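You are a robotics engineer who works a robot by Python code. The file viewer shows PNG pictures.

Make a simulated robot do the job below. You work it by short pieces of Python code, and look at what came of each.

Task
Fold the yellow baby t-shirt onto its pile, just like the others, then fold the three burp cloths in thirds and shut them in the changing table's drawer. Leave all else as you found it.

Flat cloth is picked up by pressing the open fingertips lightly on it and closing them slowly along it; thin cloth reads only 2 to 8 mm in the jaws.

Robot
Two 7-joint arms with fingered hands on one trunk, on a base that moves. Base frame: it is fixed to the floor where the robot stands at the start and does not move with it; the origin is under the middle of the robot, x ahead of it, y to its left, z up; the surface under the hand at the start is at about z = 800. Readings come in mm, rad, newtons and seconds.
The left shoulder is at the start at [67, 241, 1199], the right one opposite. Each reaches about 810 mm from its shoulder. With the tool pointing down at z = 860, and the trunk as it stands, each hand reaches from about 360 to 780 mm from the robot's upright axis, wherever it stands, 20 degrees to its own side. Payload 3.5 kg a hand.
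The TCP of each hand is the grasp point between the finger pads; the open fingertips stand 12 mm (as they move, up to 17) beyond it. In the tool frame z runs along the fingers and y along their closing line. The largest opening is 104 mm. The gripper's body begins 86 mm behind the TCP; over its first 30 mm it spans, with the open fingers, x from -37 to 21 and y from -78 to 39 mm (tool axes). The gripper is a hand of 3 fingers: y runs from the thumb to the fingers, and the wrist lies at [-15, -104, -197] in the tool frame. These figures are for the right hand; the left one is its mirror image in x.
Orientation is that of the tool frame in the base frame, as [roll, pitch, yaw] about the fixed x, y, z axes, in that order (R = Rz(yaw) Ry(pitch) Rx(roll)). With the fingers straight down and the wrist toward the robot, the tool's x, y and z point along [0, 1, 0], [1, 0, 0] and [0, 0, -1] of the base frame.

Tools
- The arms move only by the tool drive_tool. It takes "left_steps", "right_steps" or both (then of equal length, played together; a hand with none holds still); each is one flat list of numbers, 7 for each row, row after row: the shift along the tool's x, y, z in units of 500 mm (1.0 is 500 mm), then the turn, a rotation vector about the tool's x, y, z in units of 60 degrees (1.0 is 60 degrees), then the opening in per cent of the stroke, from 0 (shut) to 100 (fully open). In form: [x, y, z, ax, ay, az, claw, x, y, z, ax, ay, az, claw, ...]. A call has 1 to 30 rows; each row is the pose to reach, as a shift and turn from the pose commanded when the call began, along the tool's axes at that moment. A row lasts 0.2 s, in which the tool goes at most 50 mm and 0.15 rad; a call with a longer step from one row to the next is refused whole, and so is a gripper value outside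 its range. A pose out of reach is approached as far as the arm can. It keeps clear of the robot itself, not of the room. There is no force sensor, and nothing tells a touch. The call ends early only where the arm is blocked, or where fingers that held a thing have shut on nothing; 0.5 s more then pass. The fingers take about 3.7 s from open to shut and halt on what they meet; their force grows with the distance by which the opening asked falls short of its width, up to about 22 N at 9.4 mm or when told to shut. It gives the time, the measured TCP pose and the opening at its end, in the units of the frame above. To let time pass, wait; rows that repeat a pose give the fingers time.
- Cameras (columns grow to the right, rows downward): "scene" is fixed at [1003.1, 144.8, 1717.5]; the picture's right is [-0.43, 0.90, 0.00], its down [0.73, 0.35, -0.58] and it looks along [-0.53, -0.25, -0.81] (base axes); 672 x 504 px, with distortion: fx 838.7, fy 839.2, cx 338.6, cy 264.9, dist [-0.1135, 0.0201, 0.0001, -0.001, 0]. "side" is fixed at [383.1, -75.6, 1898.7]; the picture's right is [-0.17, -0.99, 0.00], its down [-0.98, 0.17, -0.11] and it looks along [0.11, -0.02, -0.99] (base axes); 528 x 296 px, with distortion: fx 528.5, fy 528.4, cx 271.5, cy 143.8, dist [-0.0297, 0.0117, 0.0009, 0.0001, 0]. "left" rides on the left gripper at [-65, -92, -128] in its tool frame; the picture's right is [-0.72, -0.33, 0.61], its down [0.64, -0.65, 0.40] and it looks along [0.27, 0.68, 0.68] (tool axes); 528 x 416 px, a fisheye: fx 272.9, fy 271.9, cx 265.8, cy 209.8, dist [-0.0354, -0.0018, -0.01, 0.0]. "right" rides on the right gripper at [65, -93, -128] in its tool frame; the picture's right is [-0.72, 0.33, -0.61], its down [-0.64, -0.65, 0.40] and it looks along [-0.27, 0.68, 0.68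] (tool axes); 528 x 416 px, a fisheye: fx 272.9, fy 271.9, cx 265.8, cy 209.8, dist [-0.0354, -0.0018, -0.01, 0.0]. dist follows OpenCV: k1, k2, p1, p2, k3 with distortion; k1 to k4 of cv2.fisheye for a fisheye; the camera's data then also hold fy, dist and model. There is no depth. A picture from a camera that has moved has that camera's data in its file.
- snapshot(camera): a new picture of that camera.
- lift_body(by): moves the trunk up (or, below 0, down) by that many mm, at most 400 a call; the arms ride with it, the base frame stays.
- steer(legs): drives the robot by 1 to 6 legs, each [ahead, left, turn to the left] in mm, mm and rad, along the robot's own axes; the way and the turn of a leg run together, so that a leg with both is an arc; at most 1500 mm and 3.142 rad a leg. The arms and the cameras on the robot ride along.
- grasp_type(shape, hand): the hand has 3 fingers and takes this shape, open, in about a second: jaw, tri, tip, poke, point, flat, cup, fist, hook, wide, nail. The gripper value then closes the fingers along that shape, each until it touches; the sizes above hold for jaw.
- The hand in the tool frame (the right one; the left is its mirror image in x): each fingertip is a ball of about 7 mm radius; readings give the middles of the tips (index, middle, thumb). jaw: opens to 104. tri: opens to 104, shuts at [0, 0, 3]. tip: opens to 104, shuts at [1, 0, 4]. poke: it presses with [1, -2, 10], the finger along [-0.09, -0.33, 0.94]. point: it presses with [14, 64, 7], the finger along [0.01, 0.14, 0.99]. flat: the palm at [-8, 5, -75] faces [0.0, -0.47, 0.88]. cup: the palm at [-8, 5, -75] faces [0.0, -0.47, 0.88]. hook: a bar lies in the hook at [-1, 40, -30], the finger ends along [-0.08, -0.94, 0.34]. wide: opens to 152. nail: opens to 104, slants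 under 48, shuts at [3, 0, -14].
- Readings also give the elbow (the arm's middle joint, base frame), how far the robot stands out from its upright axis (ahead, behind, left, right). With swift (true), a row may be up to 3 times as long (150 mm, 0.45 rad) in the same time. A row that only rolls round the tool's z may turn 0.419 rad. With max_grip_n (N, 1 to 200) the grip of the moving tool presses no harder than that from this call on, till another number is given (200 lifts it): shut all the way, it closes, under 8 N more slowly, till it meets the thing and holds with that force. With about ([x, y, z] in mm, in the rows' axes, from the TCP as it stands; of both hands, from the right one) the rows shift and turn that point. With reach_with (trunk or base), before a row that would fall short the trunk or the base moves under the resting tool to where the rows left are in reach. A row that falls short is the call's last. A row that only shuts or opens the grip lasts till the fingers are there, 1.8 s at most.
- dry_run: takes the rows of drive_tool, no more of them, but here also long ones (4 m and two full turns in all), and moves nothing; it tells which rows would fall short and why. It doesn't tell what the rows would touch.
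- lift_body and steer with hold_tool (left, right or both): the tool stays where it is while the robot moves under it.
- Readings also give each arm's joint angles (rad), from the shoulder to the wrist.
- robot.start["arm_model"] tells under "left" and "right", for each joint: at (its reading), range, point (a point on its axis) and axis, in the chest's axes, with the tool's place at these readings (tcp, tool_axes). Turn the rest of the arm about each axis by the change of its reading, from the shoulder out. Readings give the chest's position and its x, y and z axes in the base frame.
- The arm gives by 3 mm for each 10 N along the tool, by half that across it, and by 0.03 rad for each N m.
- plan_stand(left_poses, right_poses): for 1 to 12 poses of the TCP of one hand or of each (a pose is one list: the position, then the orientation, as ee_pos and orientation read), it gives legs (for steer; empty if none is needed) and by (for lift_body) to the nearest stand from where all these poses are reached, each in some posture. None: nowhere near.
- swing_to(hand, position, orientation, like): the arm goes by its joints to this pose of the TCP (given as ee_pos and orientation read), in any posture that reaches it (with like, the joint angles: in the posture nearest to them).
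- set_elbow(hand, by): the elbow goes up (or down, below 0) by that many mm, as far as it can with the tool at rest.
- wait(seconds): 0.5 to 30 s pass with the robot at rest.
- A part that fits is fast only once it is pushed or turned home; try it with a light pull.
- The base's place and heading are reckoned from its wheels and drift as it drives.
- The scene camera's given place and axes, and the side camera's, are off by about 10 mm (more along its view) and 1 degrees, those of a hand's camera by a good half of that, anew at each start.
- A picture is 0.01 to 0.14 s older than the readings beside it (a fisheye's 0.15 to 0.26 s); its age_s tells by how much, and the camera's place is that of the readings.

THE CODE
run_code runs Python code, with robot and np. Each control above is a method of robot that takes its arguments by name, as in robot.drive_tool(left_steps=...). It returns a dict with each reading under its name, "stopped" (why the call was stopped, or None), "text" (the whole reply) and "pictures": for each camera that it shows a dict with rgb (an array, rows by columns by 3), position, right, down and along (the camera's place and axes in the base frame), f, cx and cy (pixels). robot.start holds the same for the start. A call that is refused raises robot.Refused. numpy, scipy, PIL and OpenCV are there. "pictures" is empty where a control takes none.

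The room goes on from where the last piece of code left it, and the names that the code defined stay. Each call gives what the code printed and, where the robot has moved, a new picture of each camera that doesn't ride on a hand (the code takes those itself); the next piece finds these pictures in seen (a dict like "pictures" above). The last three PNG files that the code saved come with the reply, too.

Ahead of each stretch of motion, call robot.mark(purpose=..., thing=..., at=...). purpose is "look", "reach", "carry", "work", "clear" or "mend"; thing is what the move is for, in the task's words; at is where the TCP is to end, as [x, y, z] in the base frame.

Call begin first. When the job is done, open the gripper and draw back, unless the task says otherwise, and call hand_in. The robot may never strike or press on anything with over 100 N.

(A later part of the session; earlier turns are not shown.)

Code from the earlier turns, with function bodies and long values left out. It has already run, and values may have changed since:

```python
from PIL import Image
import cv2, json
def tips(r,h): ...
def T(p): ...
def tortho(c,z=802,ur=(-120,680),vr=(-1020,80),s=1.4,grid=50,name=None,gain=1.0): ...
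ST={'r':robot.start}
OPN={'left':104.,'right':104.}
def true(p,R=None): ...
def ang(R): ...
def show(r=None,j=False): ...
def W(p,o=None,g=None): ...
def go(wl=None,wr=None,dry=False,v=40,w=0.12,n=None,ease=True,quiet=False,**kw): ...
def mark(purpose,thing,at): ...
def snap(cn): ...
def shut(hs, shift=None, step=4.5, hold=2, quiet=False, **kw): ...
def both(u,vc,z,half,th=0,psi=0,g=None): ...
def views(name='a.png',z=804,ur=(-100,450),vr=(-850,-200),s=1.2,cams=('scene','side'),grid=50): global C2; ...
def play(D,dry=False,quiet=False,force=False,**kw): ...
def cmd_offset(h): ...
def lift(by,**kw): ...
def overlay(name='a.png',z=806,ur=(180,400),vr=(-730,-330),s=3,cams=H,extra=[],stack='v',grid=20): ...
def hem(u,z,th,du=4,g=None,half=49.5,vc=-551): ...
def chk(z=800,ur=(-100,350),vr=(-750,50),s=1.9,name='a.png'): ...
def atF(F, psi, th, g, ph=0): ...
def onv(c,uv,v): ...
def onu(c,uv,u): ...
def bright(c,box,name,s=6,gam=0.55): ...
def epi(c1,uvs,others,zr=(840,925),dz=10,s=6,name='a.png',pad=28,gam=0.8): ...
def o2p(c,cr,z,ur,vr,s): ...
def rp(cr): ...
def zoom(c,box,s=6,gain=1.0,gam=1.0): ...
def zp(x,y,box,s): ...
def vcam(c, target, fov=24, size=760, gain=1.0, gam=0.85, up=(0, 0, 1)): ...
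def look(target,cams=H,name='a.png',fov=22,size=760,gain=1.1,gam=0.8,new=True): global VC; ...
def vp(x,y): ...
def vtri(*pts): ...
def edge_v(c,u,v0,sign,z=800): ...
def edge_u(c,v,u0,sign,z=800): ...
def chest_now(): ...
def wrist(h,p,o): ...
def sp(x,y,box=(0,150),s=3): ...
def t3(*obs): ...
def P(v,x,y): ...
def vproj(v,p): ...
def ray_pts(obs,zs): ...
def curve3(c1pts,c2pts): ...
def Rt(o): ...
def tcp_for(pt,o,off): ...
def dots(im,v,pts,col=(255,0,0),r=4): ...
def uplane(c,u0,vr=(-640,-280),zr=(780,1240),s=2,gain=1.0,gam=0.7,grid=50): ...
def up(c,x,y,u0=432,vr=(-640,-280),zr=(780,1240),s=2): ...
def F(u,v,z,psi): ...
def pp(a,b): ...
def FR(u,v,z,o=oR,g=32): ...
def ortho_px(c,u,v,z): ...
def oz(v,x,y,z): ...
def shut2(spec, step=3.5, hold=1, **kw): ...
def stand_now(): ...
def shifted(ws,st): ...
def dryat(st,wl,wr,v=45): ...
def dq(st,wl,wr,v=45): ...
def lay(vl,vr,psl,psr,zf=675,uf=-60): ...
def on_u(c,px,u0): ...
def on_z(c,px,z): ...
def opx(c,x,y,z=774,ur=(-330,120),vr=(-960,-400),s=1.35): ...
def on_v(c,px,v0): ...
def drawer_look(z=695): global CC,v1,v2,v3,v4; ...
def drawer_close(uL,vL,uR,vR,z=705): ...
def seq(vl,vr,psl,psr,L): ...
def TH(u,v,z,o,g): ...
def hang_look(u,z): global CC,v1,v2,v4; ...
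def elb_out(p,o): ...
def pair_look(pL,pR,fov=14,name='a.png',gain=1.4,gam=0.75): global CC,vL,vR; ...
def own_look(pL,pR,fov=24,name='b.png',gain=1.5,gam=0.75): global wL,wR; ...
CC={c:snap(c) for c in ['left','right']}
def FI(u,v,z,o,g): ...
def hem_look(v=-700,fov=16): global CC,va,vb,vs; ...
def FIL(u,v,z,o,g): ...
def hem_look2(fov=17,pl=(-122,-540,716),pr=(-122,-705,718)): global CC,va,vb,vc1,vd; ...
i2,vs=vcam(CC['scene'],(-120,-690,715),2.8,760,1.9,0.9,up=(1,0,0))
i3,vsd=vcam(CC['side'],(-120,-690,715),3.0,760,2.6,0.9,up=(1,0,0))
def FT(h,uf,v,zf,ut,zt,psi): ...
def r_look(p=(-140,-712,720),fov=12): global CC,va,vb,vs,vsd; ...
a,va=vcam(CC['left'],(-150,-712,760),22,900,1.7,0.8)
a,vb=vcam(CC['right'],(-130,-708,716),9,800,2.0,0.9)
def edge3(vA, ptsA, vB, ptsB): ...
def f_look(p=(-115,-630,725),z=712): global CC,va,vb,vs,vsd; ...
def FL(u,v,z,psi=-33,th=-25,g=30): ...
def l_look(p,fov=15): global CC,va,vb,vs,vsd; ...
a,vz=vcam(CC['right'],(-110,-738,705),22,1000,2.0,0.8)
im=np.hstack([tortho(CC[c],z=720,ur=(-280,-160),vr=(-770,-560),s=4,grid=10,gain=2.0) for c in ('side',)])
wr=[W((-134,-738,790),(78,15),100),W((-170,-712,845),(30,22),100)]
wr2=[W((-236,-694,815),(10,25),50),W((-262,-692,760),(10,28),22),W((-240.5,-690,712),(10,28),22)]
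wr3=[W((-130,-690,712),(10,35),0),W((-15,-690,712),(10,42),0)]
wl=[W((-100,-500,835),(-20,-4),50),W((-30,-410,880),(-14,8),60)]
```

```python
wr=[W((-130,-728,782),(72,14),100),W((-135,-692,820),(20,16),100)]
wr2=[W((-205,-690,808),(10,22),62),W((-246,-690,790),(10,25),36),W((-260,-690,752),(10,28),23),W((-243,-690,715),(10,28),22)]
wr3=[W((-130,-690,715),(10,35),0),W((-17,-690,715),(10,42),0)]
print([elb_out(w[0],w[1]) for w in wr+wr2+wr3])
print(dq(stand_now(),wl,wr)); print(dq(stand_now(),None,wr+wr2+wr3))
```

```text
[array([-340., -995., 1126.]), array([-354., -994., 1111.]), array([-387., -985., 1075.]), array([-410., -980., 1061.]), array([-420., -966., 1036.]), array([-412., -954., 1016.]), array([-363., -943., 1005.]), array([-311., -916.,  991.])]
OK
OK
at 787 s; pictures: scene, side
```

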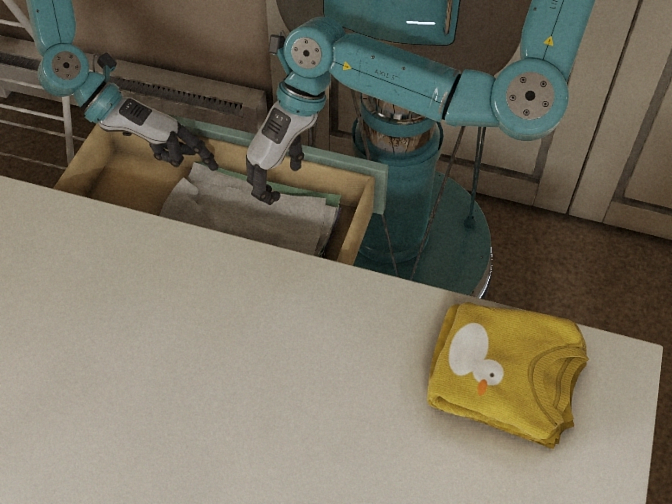

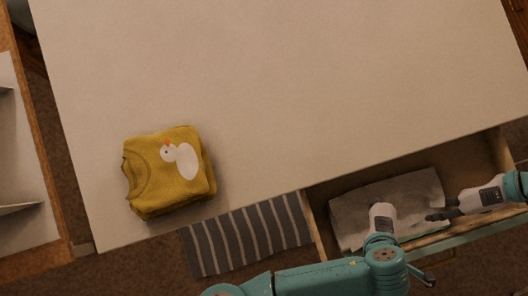

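```python
mark('reach',"changing table's drawer",(-243,-690,715))
go(wl,wr,v=[22,26],w=0.14)
r=robot.grasp_type(shape='jaw',hand='right'); ST['r']=r; OPN['right']=100
show()
CC={c:snap(c) for c in ['left','right','scene','side']}
a,va=vcam(CC['left'],(-110,-615,710),26,760,1.6,0.85); b,vb=vcam(CC['right'],(-110,-615,710),38,760,1.7,0.85)
Image.fromarray(np.hstack([a,b])).save('b.png')
im=np.hstack([tortho(CC[c],z=712,ur=(-230,20),vr=(-790,-440),s=2.2,grid=50,gain=1.8) for c in ('scene','side')])
Image.fromarray(im).save('a.png')
```

```text
t 789.7 stopped None base [-67.3, -229.0, 0.135] chest [-15.6, -220.6, 1190.6]
  left [ -29.1 -409.2  880.1] [-14.1   7.9   0.2] open 59.1 err [0.9 0.8 0.1] tipz [882.4 881.9 871.6] elb [-174.  -85. 1045.]
  right [-135.2 -692.9  819.3] [19.9 16.2  0. ] open 95.9 err [-0.2 -0.9 -0.7] tipz [837.6 872.2 853.1] elb [-320. -991. 1131.]
t 790.6 stopped None base [-67.3, -228.9, 0.135] chest [-15.6, -220.5, 1190.5]
  left [ -29.6 -409.4  879.6] [-14.1   7.9   0.2] open 59.1 err [ 0.4  0.6 -0.4] tipz [881.9 881.4 871.1] elb [-174.  -85. 1045.]
  right [-135.  -692.6  819.2] [20.2 16.2 -0. ] open 90.9 err [-0.  -0.6 -0.8] tipz [832.7 828.3 801.9] elb [-319. -991. 1132.]
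at 791 s; pictures: scene, side, b.png, a.png
```

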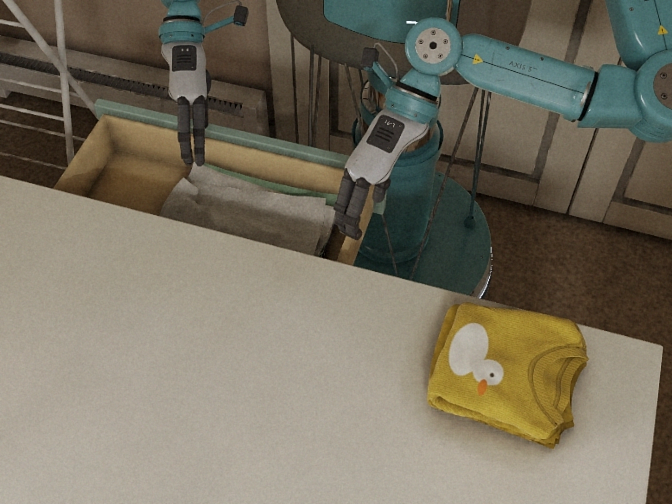

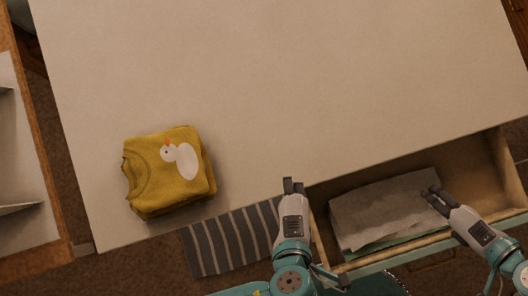

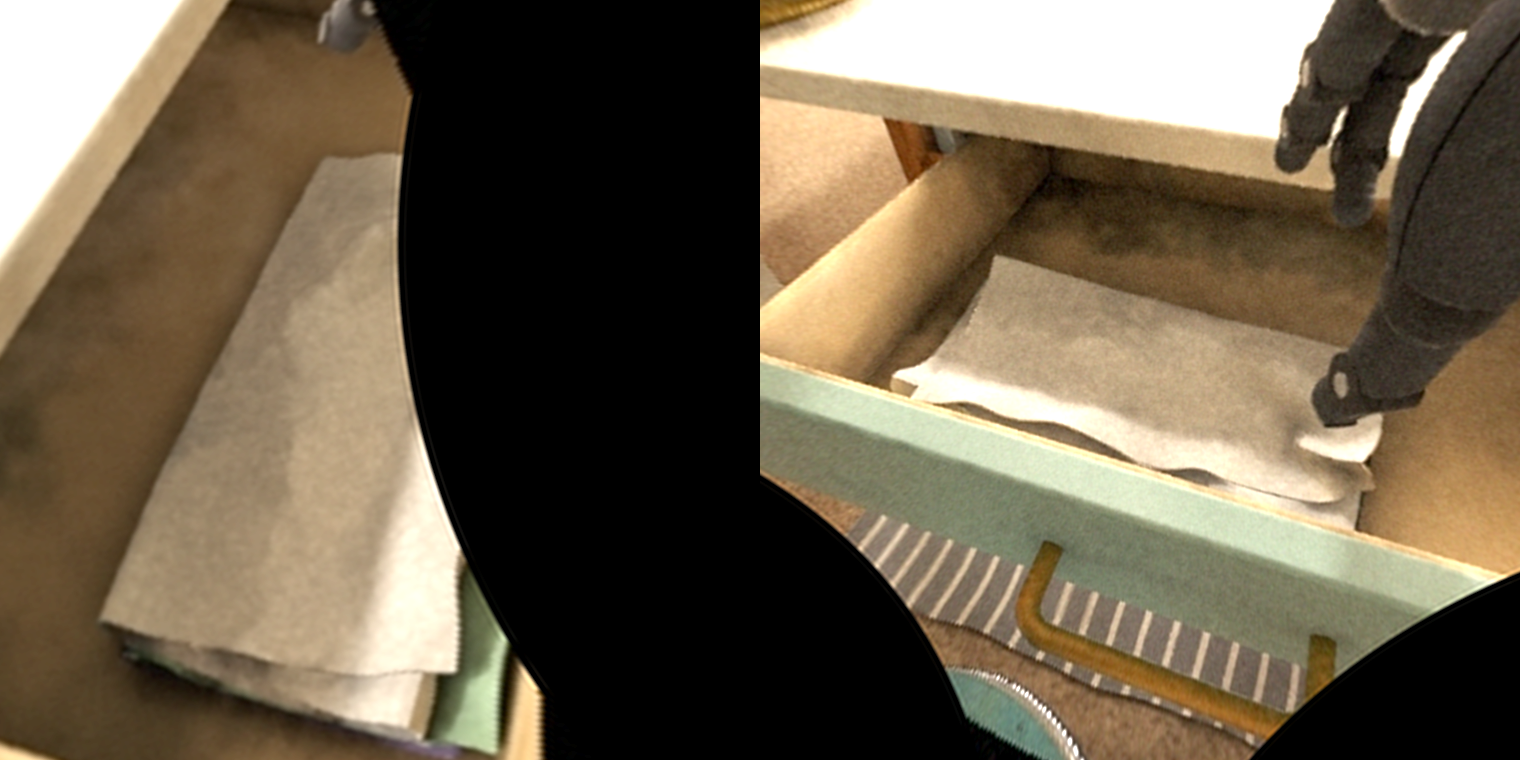

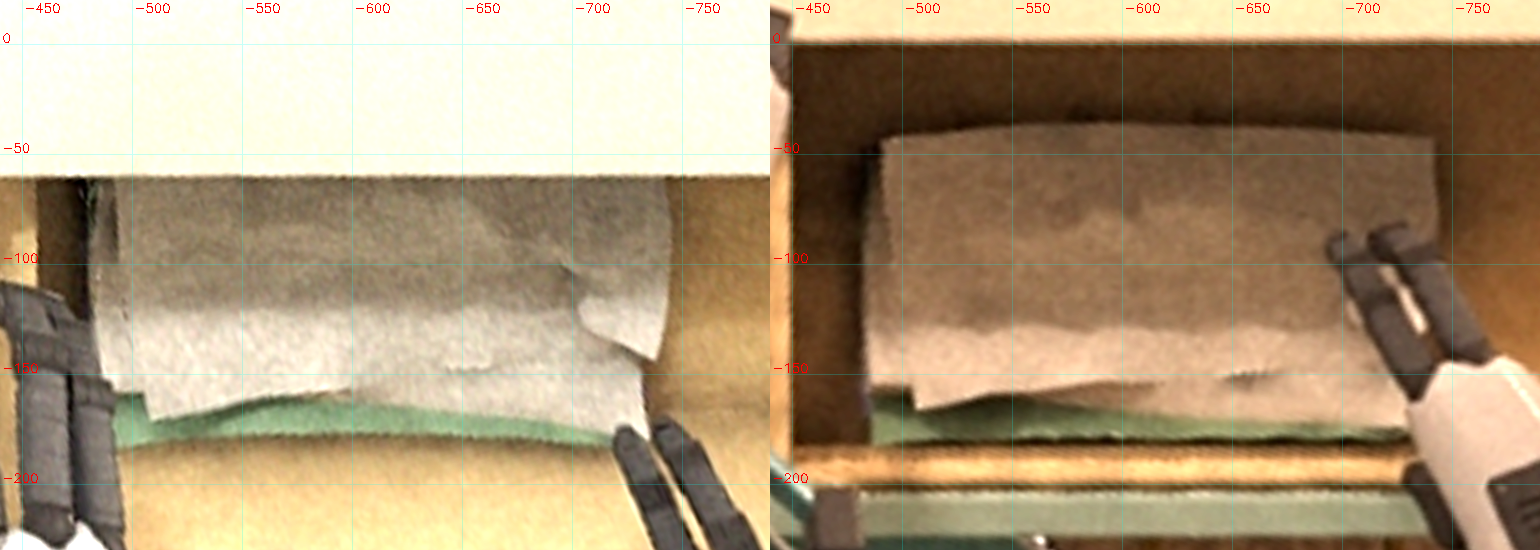

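```python
mark('reach',"changing table's drawer",(-243,-690,715))
go(None,wr2[:3],v=[10,9,10])
CC={c:snap(c) for c in ['left','right','scene','side']}
a,vb=vcam(CC['right'],(-246,-680,725),30,900,1.7,0.85); Image.fromarray(a).save('b.png')
print(np.round(T(true(tips(ST['r'],'right'))),1))
```

```text
t 794.8 stopped None base [-67.3, -228.9, 0.135] chest [-15.7, -220.5, 1190.7]
  left [ -29.6 -409.4  879.6] [-14.1   7.9   0.2] open 59.1 err [ 0.4  0.6 -0.4] tipz [881.9 881.4 871.1] elb [-175.  -85. 1045.]
  right [-260.2 -690.   751.3] [ 9.9 27.8  0.3] open 23.2 err [-0.2 -0.  -0.7] tipz [755.7 756.1 742.6] elb [-357. -959. 1028.]
[[-245.8 -681.3  755.7]
 [-239.8 -697.5  756.1]
 [-272.9 -692.8  742.6]]
at 795 s; pictures: scene, side, b.png
```

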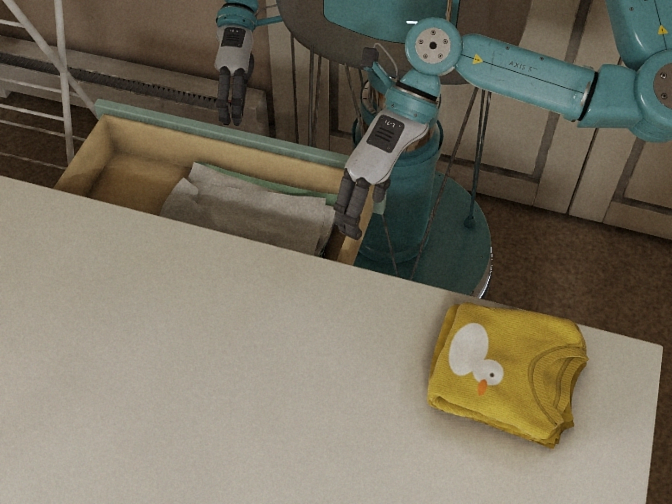

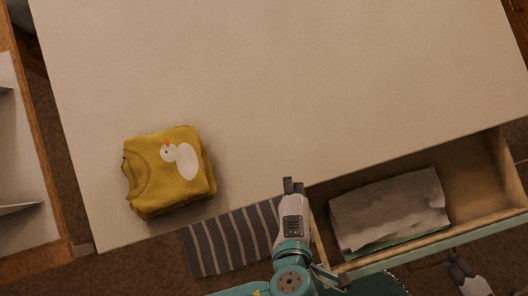

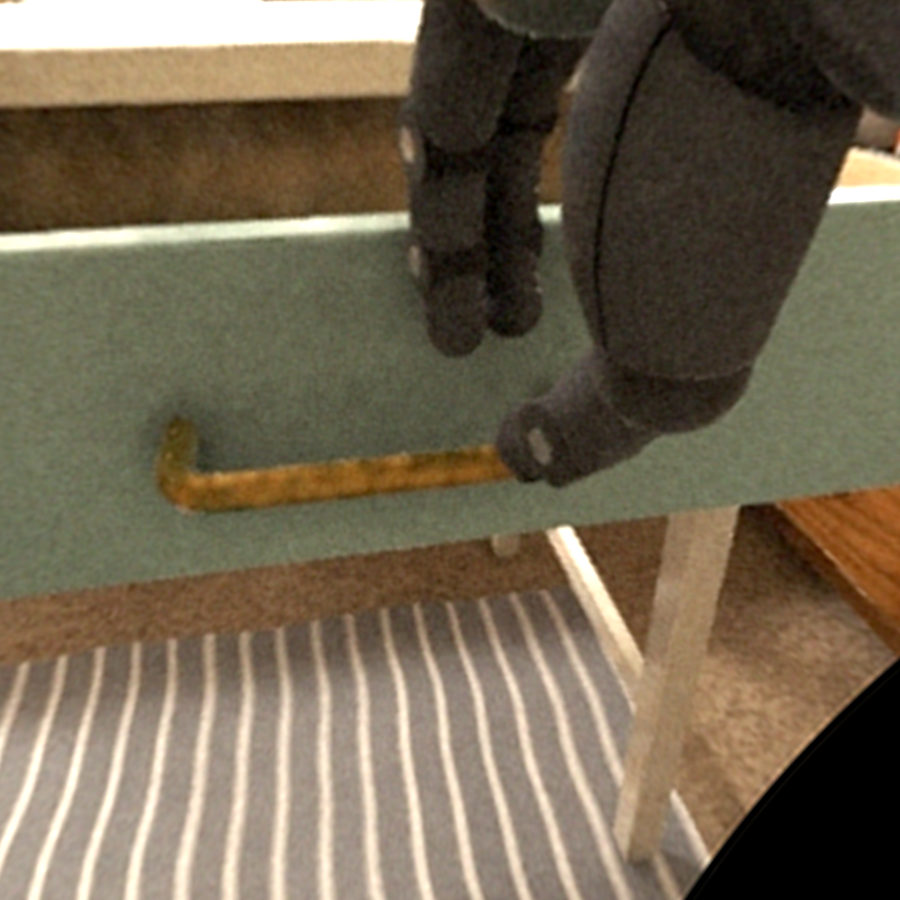

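```python
print([np.round(on_z(*P(vb,x,y),720),1) for x,y in [(250,490),(450,466)]])
go(None,wr2[3:],v=8)
shut(['right'],step=4.5,hold=1)
CC={c:snap(c) for c in ['right']}
a,vb=vcam(CC['right'],(-243,-685,720),20,800,1.7,0.85); Image.fromarray(a).save('b.png')
```

```text
[array([-246.8, -630.4,  720. ]), array([-245.7, -680.1,  720. ])]
t 796.6 stopped None base [-67.3, -229.0, 0.135] chest [-16.6, -220.6, 1190.8]
  left [ -30.2 -409.4  879.9] [-14.1   8.    0.2] open 59.1 err [-0.2  0.6 -0.1] tipz [882.3 881.7 871.3] elb [-175.  -85. 1045.]
  right [-246.5 -690.1  715.5] [10.  28.5  0.1] open 22.8 err [-3.5 -0.1  0.5] tipz [720.6 719.2 702.4] elb [-352. -946. 1011.]
t 798.6 stopped None base [-67.3, -228.9, 0.135] chest [-15.2, -220.6, 1190.5]
  left [ -29.3 -409.5  879.7] [-14.1   7.9   0.2] open 59.1 err [ 0.7  0.5 -0.3] tipz [882.  881.5 871.2] elb [-174.  -85. 1045.]
  right [-242.  -690.3  711.8] [ 9.9 27.8  0.2] open 7.8 err [ 1.  -0.3 -3.2] tipz [713.9 713.  709.6] elb [-349. -945. 1011.]
at 799 s; pictures: scene, side, b.png
```

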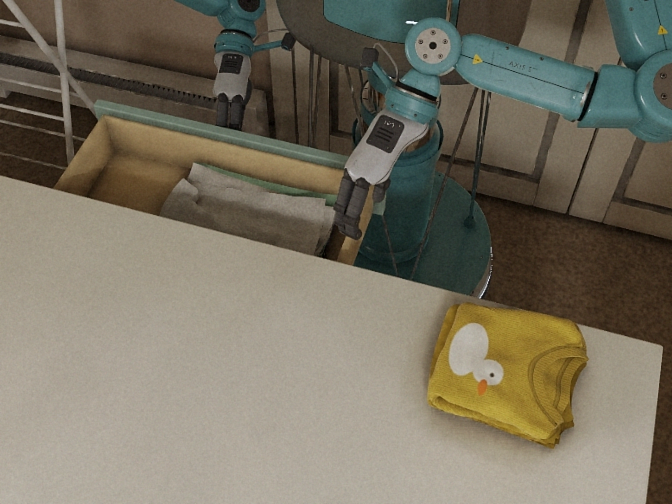

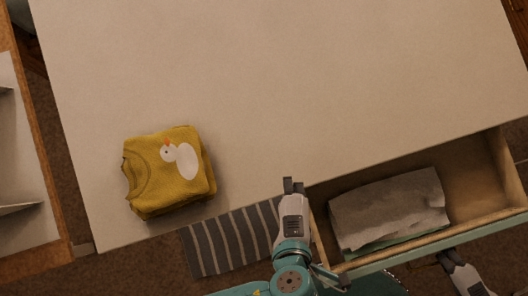

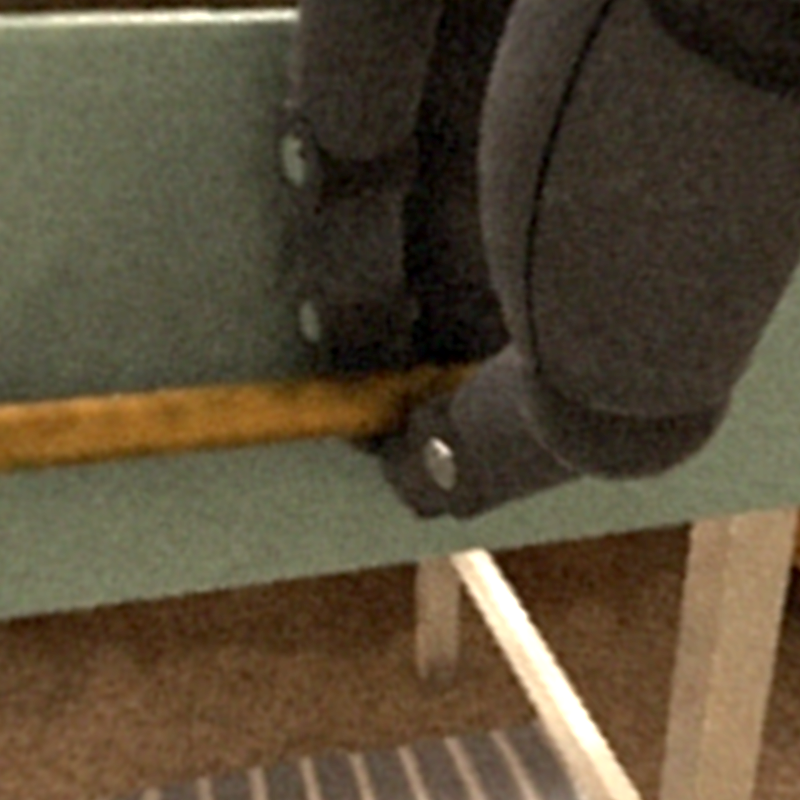

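```python
wr3=[W((-130,-690,712.5),(10,35),0),W((-40,-690,713.3),(10,42),0),W((-16,-690,713.3),(10,42),0)]
print(dq(stand_now(),None,wr3))
mark('work',"changing table's drawer",wr3[-1][0])
go(None,wr3,v=[16,16,6])
CC={c:snap(c) for c in ['left','right','scene','side']}
a,va=vcam(CC['left'],(0,-600,735),32,760,1.7,0.8); b,vb=vcam(CC['right'],(0,-620,735),42,760,1.7,0.8)
Image.fromarray(np.hstack([a,b])).save('b.png')
```

```text
OK
t 802.5 stopped None base [-67.3, -229.0, 0.135] chest [-15.9, -220.8, 1190.9]
  left [ -29.6 -409.7  879.7] [-14.1   7.9   0.2] open 59.1 err [ 0.4  0.3 -0.3] tipz [882.  881.5 871.2] elb [-175.  -85. 1045.]
  right [ -20.6 -689.3  709.2] [ 9.9 41.7  0.4] open 3.0 err [-4.6  0.7 -4.1] tipz [710.2 709.6 705.6] elb [-275. -910. 1005.]
at 803 s; pictures: scene, side, b.png
```

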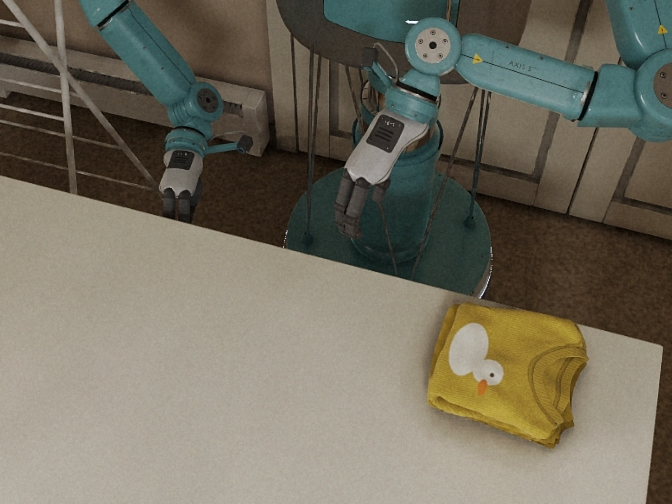

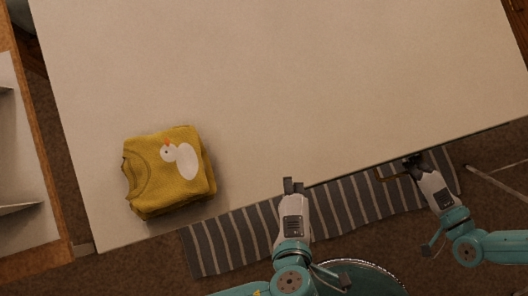

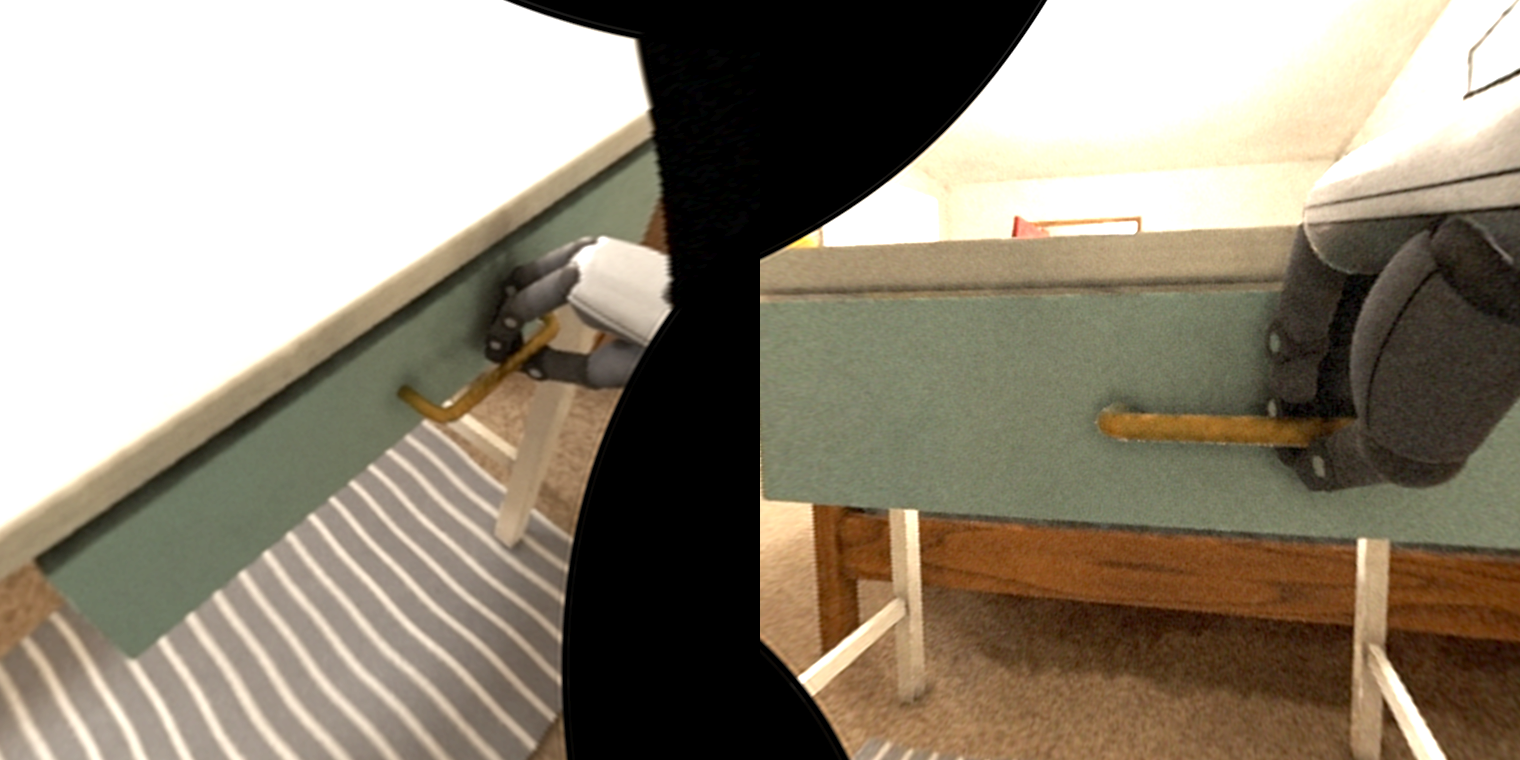

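```python
im=tortho(CC['side'],z=720,ur=(-90,30),vr=(-770,-560),s=5,grid=10,gain=2.0)
Image.fromarray(im).save('a.png')
print('bar',[np.round(on_z(*P(va,x,y),720),1) for x,y in [(460,405),(480,388),(500,370)]])
print('post root',t3(P(va,403,393),P(vb,358,418)))
print('panel corner',t3(P(va,133,658),P(vb,2,497)))
print(np.round(T(true(tips(ST['r'],'right'))),1))
```

```text
bar [array([ -35.9, -628.1,  720. ]), array([ -35.8, -646. ,  720. ]), array([ -35.3, -665.4,  720. ])]
post root (array([  -6.8, -611.7,  719.2]), [[-0.0, 0.3], [0.5, 0.0]])
panel corner (array([  -5. , -423.7,  672.5]), [[0.0, 0.2], [0.2, 0.0]])
[[ -19.1 -682.2  710.2]
 [ -18.5 -699.2  709.6]
 [ -23.4 -689.8  705.6]]
at 803 s; pictures: a.png
```

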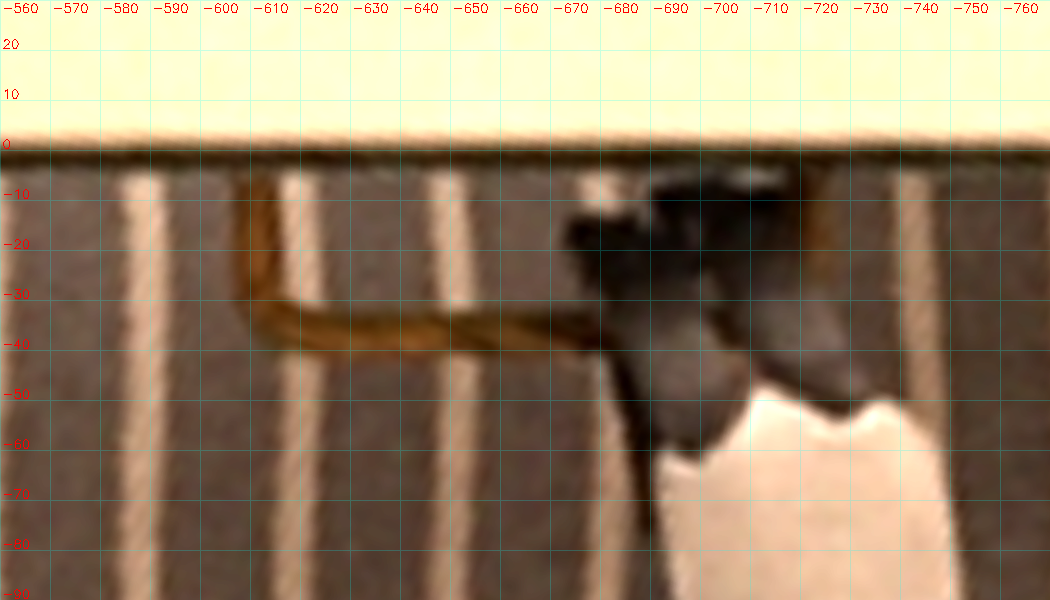

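```python
wr=[W((-1.5,-690,711),(10,43),0)]
mark('work',"changing table's drawer",wr[-1][0])
go(None,wr,v=3.5)
def bar_look():
    global CC,va,vb
    CC={c:snap(c) for c in ['left','right','scene','side']}
    a,va=vcam(CC['left'],(0,-600,735),32,760,1.7,0.8); b,vb=vcam(CC['right'],(0,-620,735),42,760,1.7,0.8)
    Image.fromarray(np.hstack([a,b])).save('b.png')
    Image.fromarray(tortho(CC['side'],z=720,ur=(-90,30),vr=(-770,-560),s=5,grid=10,gain=2.0)).save('a.png')
bar_look()
```

```text
t 803.9 stopped None base [-67.3, -229.0, 0.135] chest [-16.2, -220.7, 1190.6]
  left [ -29.9 -409.5  879.8] [-14.1   7.9   0.2] open 59.1 err [ 0.1  0.5 -0.2] tipz [882.1 881.6 871.3] elb [-175.  -85. 1045.]
  right [  -7.  -688.9  708.3] [10.1 42.8  0. ] open 3.0 err [-5.5  1.1 -2.7] tipz [708.5 708.7 704.7] elb [-267. -903. 1003.]
at 804 s; pictures: scene, side, b.png, a.png
```

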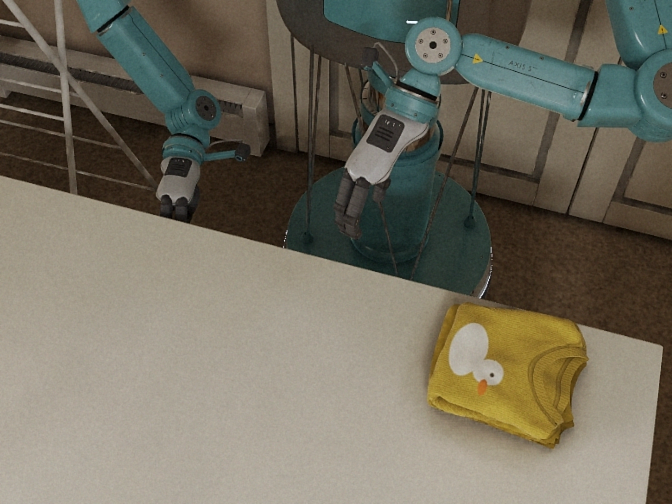

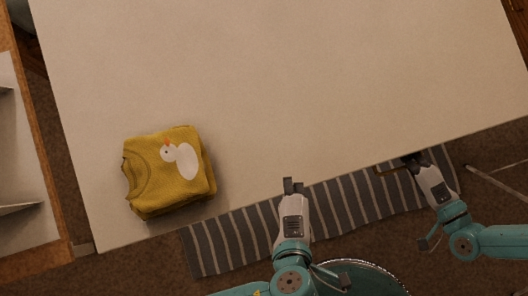

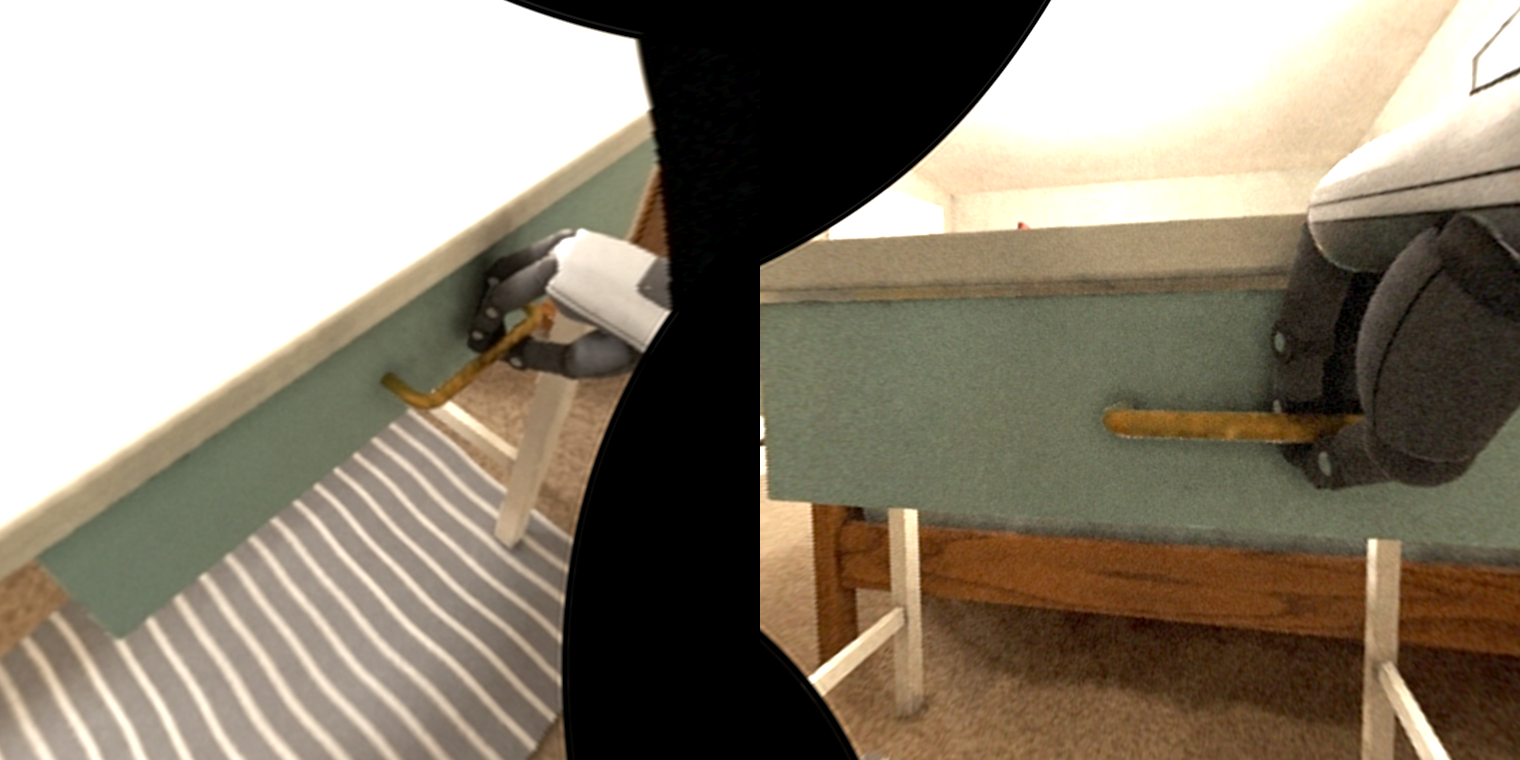

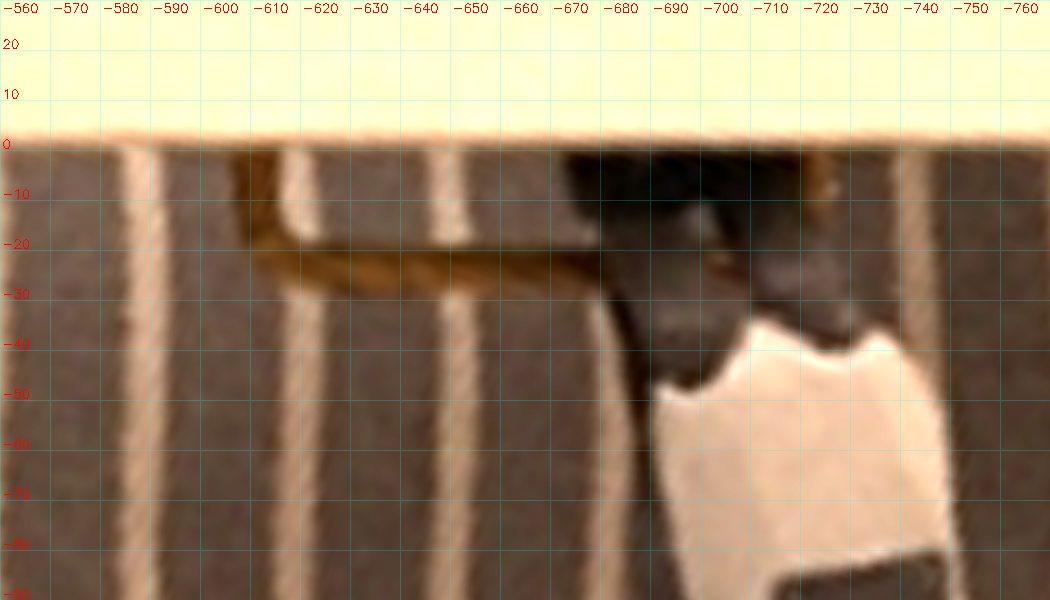

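```python
mark('work',"changing table's drawer",(1,-690,711))
go(None,[W((1.5,-690,711),(10,43),0)],n=2)
print(np.round(T(true(tips(ST['r'],'right'))),1))
```

```text
t 804.6 stopped None base [-67.3, -229.0, 0.135] chest [-16.6, -220.8, 1190.6]
  left [ -30.3 -409.6  880. ] [-14.1   8.    0.2] open 59.1 err [-0.3  0.4  0. ] tipz [882.4 881.8 871.4] elb [-175.  -85. 1045.]
  right [  -6.1 -688.8  707.9] [10.1 42.8 -0.1] open 3.0 err [-7.6  1.2 -3.1] tipz [708.1 707.  704.3] elb [-266. -903. 1003.]
[[  -5.1 -681.7  708.1]
 [  -5.5 -698.7  707. ]
 [  -8.8 -689.4  704.3]]
at 805 s; pictures: scene, side
```

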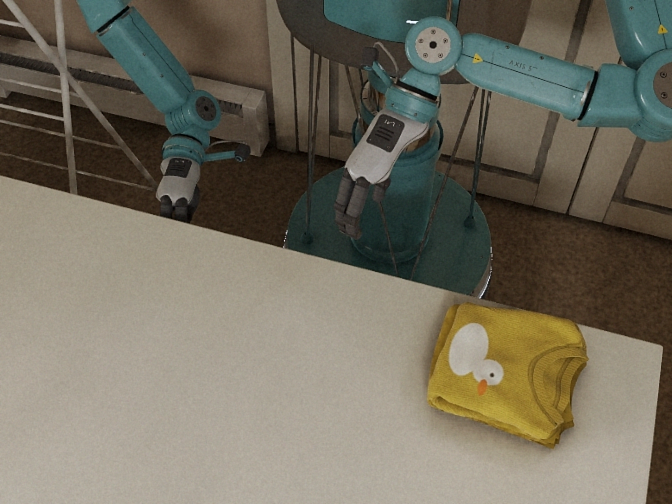

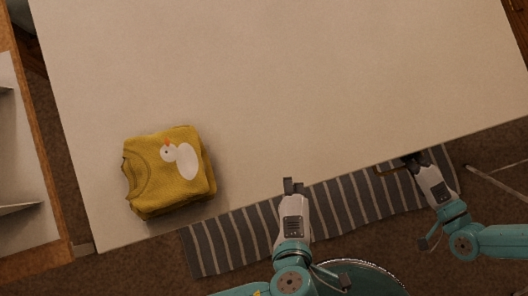

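```python
wr=[W((-15.5,-690,709),(10,43),22),W((-20,-690,719),(10,43),25),W((-58,-690,760),(10,41),32)]
wr2=[W((-90,-688,810),(8,28),66),W((-100,-680,870),(5,14),100)]
wl2=[W((-40,-400,892),(-12,8),80),W((-50,-390,905),(-10,8),100)]
print([elb_out(w[0],w[1]) for w in wr+wr2]); print(dq(stand_now(),None,wr+wr2), dq(stand_now(),wl2,None))
mark('clear',"changing table's drawer",wr2[-1][0])
go(None,[W((-9.5,-690,707),(10,43),13)],n=1,quiet=True)
go(None,wr,v=[3,5,12])
go(wl2,wr2,v=10)
bar_look()
```

```text
[array([-312., -911.,  985.]), array([-314., -917.,  991.]), array([-333., -945., 1017.]), array([-335., -971., 1059.]), array([-305., -976., 1093.])]
r rows 17-18/18 joint 4 at its end (1 is at  11.0mm 0.035rad OK
t 807.7 stopped None base [-67.3, -228.9, 0.135] chest [-15.9, -220.5, 1191.4]
  left [ -29.6 -409.4  879.4] [-14.1   7.9   0.2] open 59.1 err [ 0.4  0.6 -0.6] tipz [881.7 881.2 870.9] elb [-175.  -85. 1045.]
  right [ -57.4 -690.5  759.6] [10.3 41.3 -0.2] open 32.9 err [ 0.6 -0.5 -0.4] tipz [772.1 772.1 741.1] elb [-290. -940. 1034.]
Traceback (most recent call last):
  File "code378", line 8, in <module>
    go(wl2,wr2,v=10)
    ~~^^^^^^^^^^^^^^
  File "code10", line 75, in go
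    return play(dense(wl,wr,v=v,w=w,n=n,ease=ease),dry=dry,quiet=quiet,**kw)
  File "code20", line 12, in play
    if not ok: raise RuntimeError('not in reach: '+txt)
               ^^^^^^^^^^^^^^^^^^^^^^^^^^^^^^^^^^^^^^^^
RuntimeError: not in reach: right hand would fall short: row 12, 13, 14 (row 12: joint 4 at its end (1 is at the shoulder); short by 7.0 mm and 0.017 rad; the last pose is in reach with the trunk moved by 50.0 mm; with reach_with the robot looks for a place from which the rows are in reach)
at 808 s; pictures: scene, side
```

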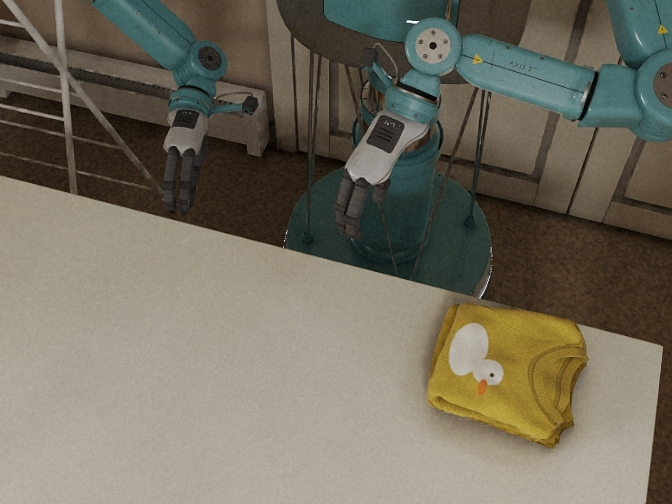

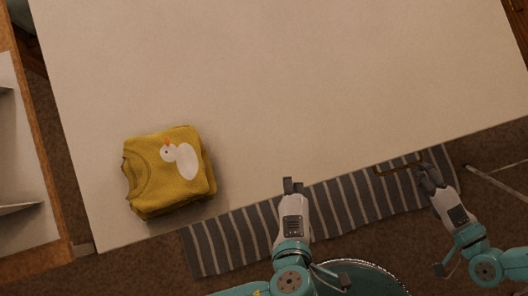

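```python
wr2=[W((-90,-688,795),(8,32),66),W((-105,-685,830),(6,22),100)]
wl2=[W((-36,-404,884),(-13,8),80),W((-42,-398,888),(-12,8),100)]
print([elb_out(w[0],w[1]) for w in wr2]); print(dq(stand_now(),wl2,wr2))
mark('clear',"changing table's drawer",wr2[-1][0])
go(wl2,wr2,v=8)
bar_look()
```

```text
[array([-340., -965., 1046.]), array([-331., -974., 1070.])]
OK
t 811.0 stopped None base [-67.3, -228.9, 0.135] chest [-15.9, -220.5, 1191.4]
  left [ -41.4 -397.8  887.8] [-12.2   8.    0.1] open 96.4 err [ 0.6  0.2 -0.2] tipz [892.9 891.5 877.8] elb [-180.  -77. 1045.]
  right [-104.5 -685.5  829.5] [ 6.2 22.1 -0.1] open 97.3 err [ 0.5 -0.5 -0.5] tipz [847.8 846.6 805.9] elb [-305. -972. 1086.]
at 811 s; pictures: scene, side, b.png, a.png
```

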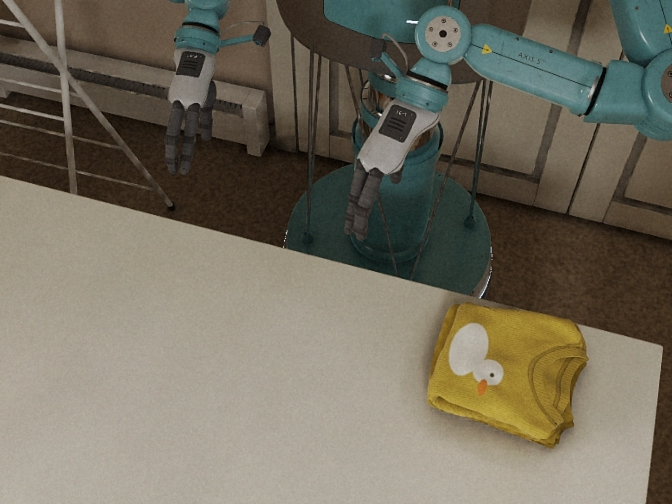

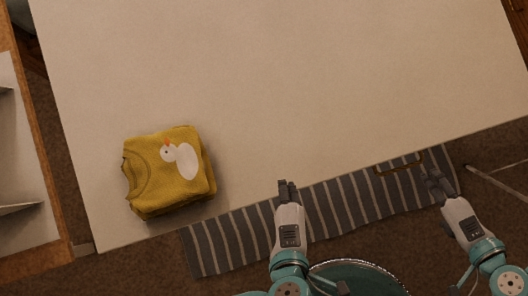

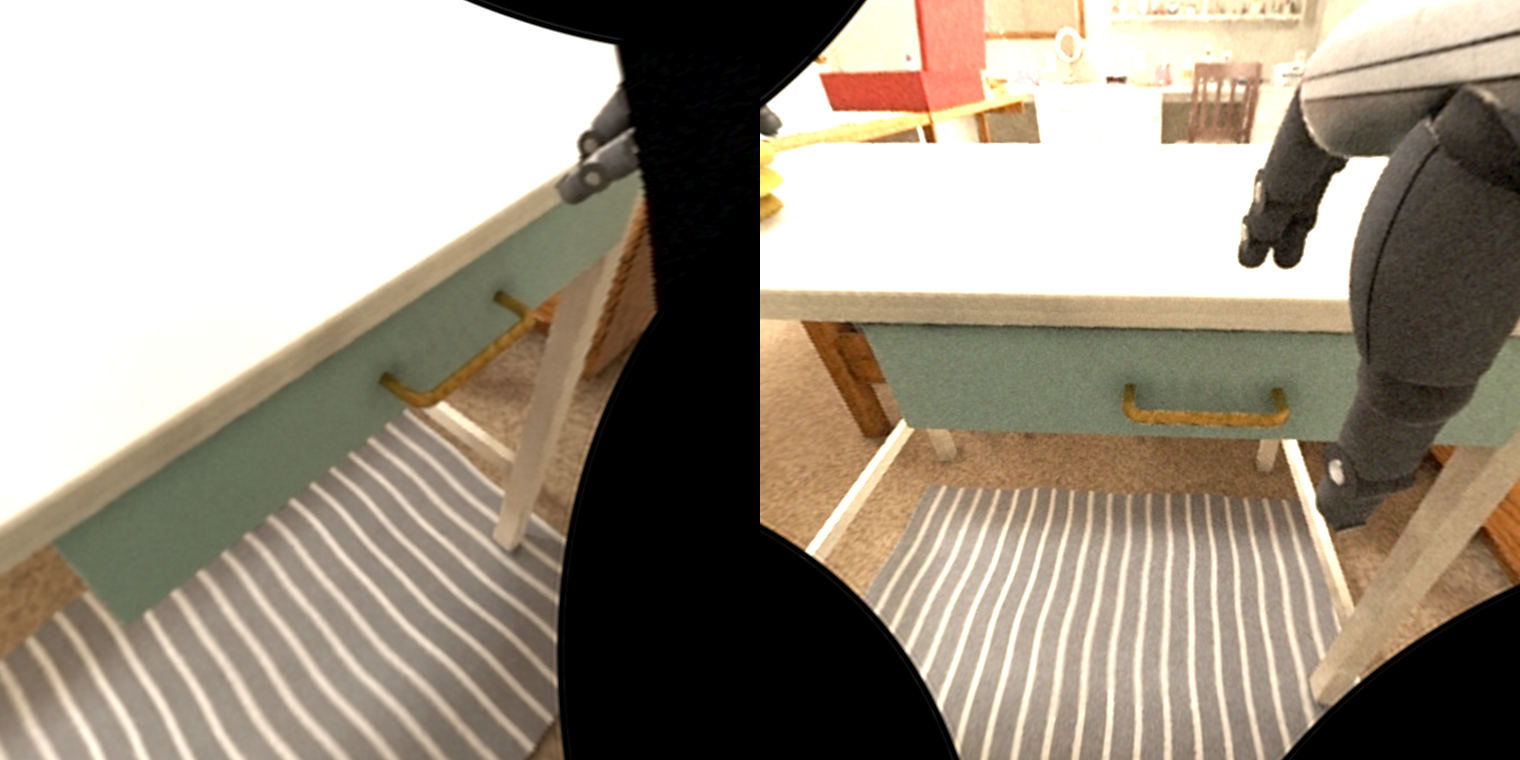

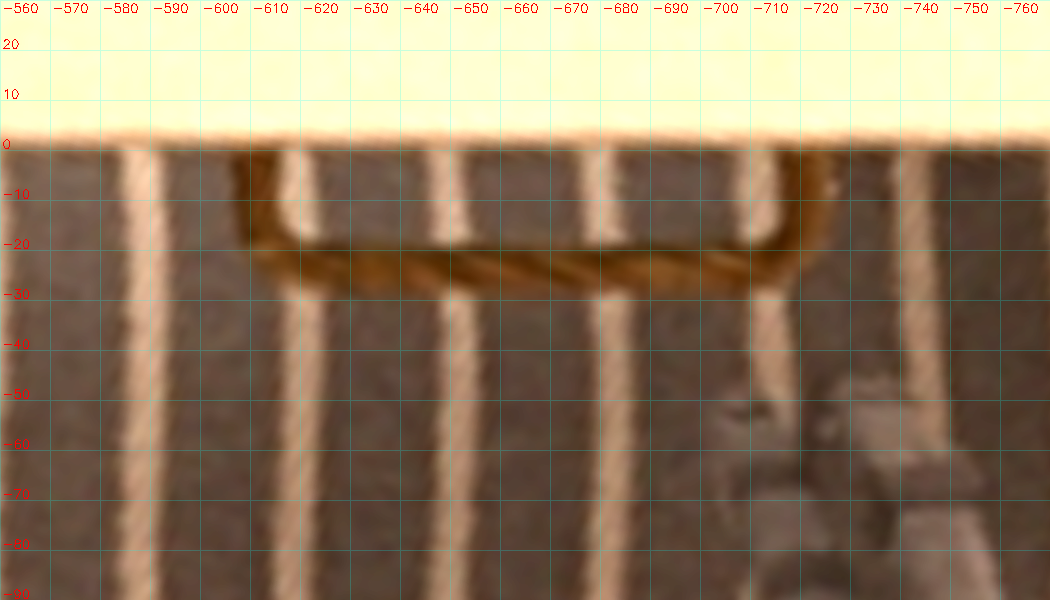

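```python
S0=robot.start['pictures']
rows=[]
for c in ('scene','side'):
    a=np.array(S0[c]['rgb']); b=np.array(CC[c]['rgb'])
    r=np.hstack([a,b]); r=cv2.resize(r,(1500,int(r.shape[0]*1500/r.shape[1])),interpolation=cv2.INTER_CUBIC)
    rows.append(np.clip(r.astype(float)*1.3,0,255).astype(np.uint8))
Image.fromarray(np.vstack(rows)).save('a.png')
def crop(im,x0,x1,y0,y1,s): return cv2.resize(np.clip(np.array(im)[y0:y1,x0:x1].astype(float)*1.8,0,255).astype(np.uint8),None,fx=s,fy=s,interpolation=cv2.INTER_CUBIC)
Image.fromarray(np.hstack([crop(S0['side']['rgb'],360,528,120,220,4.5),crop(CC['side']['rgb'],360,528,120,220,4.5)])).save('b.png')
Image.fromarray(np.hstack([crop(S0['scene']['rgb'],410,610,280,470,3.7),crop(CC['scene']['rgb'],410,610,280,470,3.7)])).save('c.png')
```

```text
at 811 s; pictures: a.png, b.png, c.png
```

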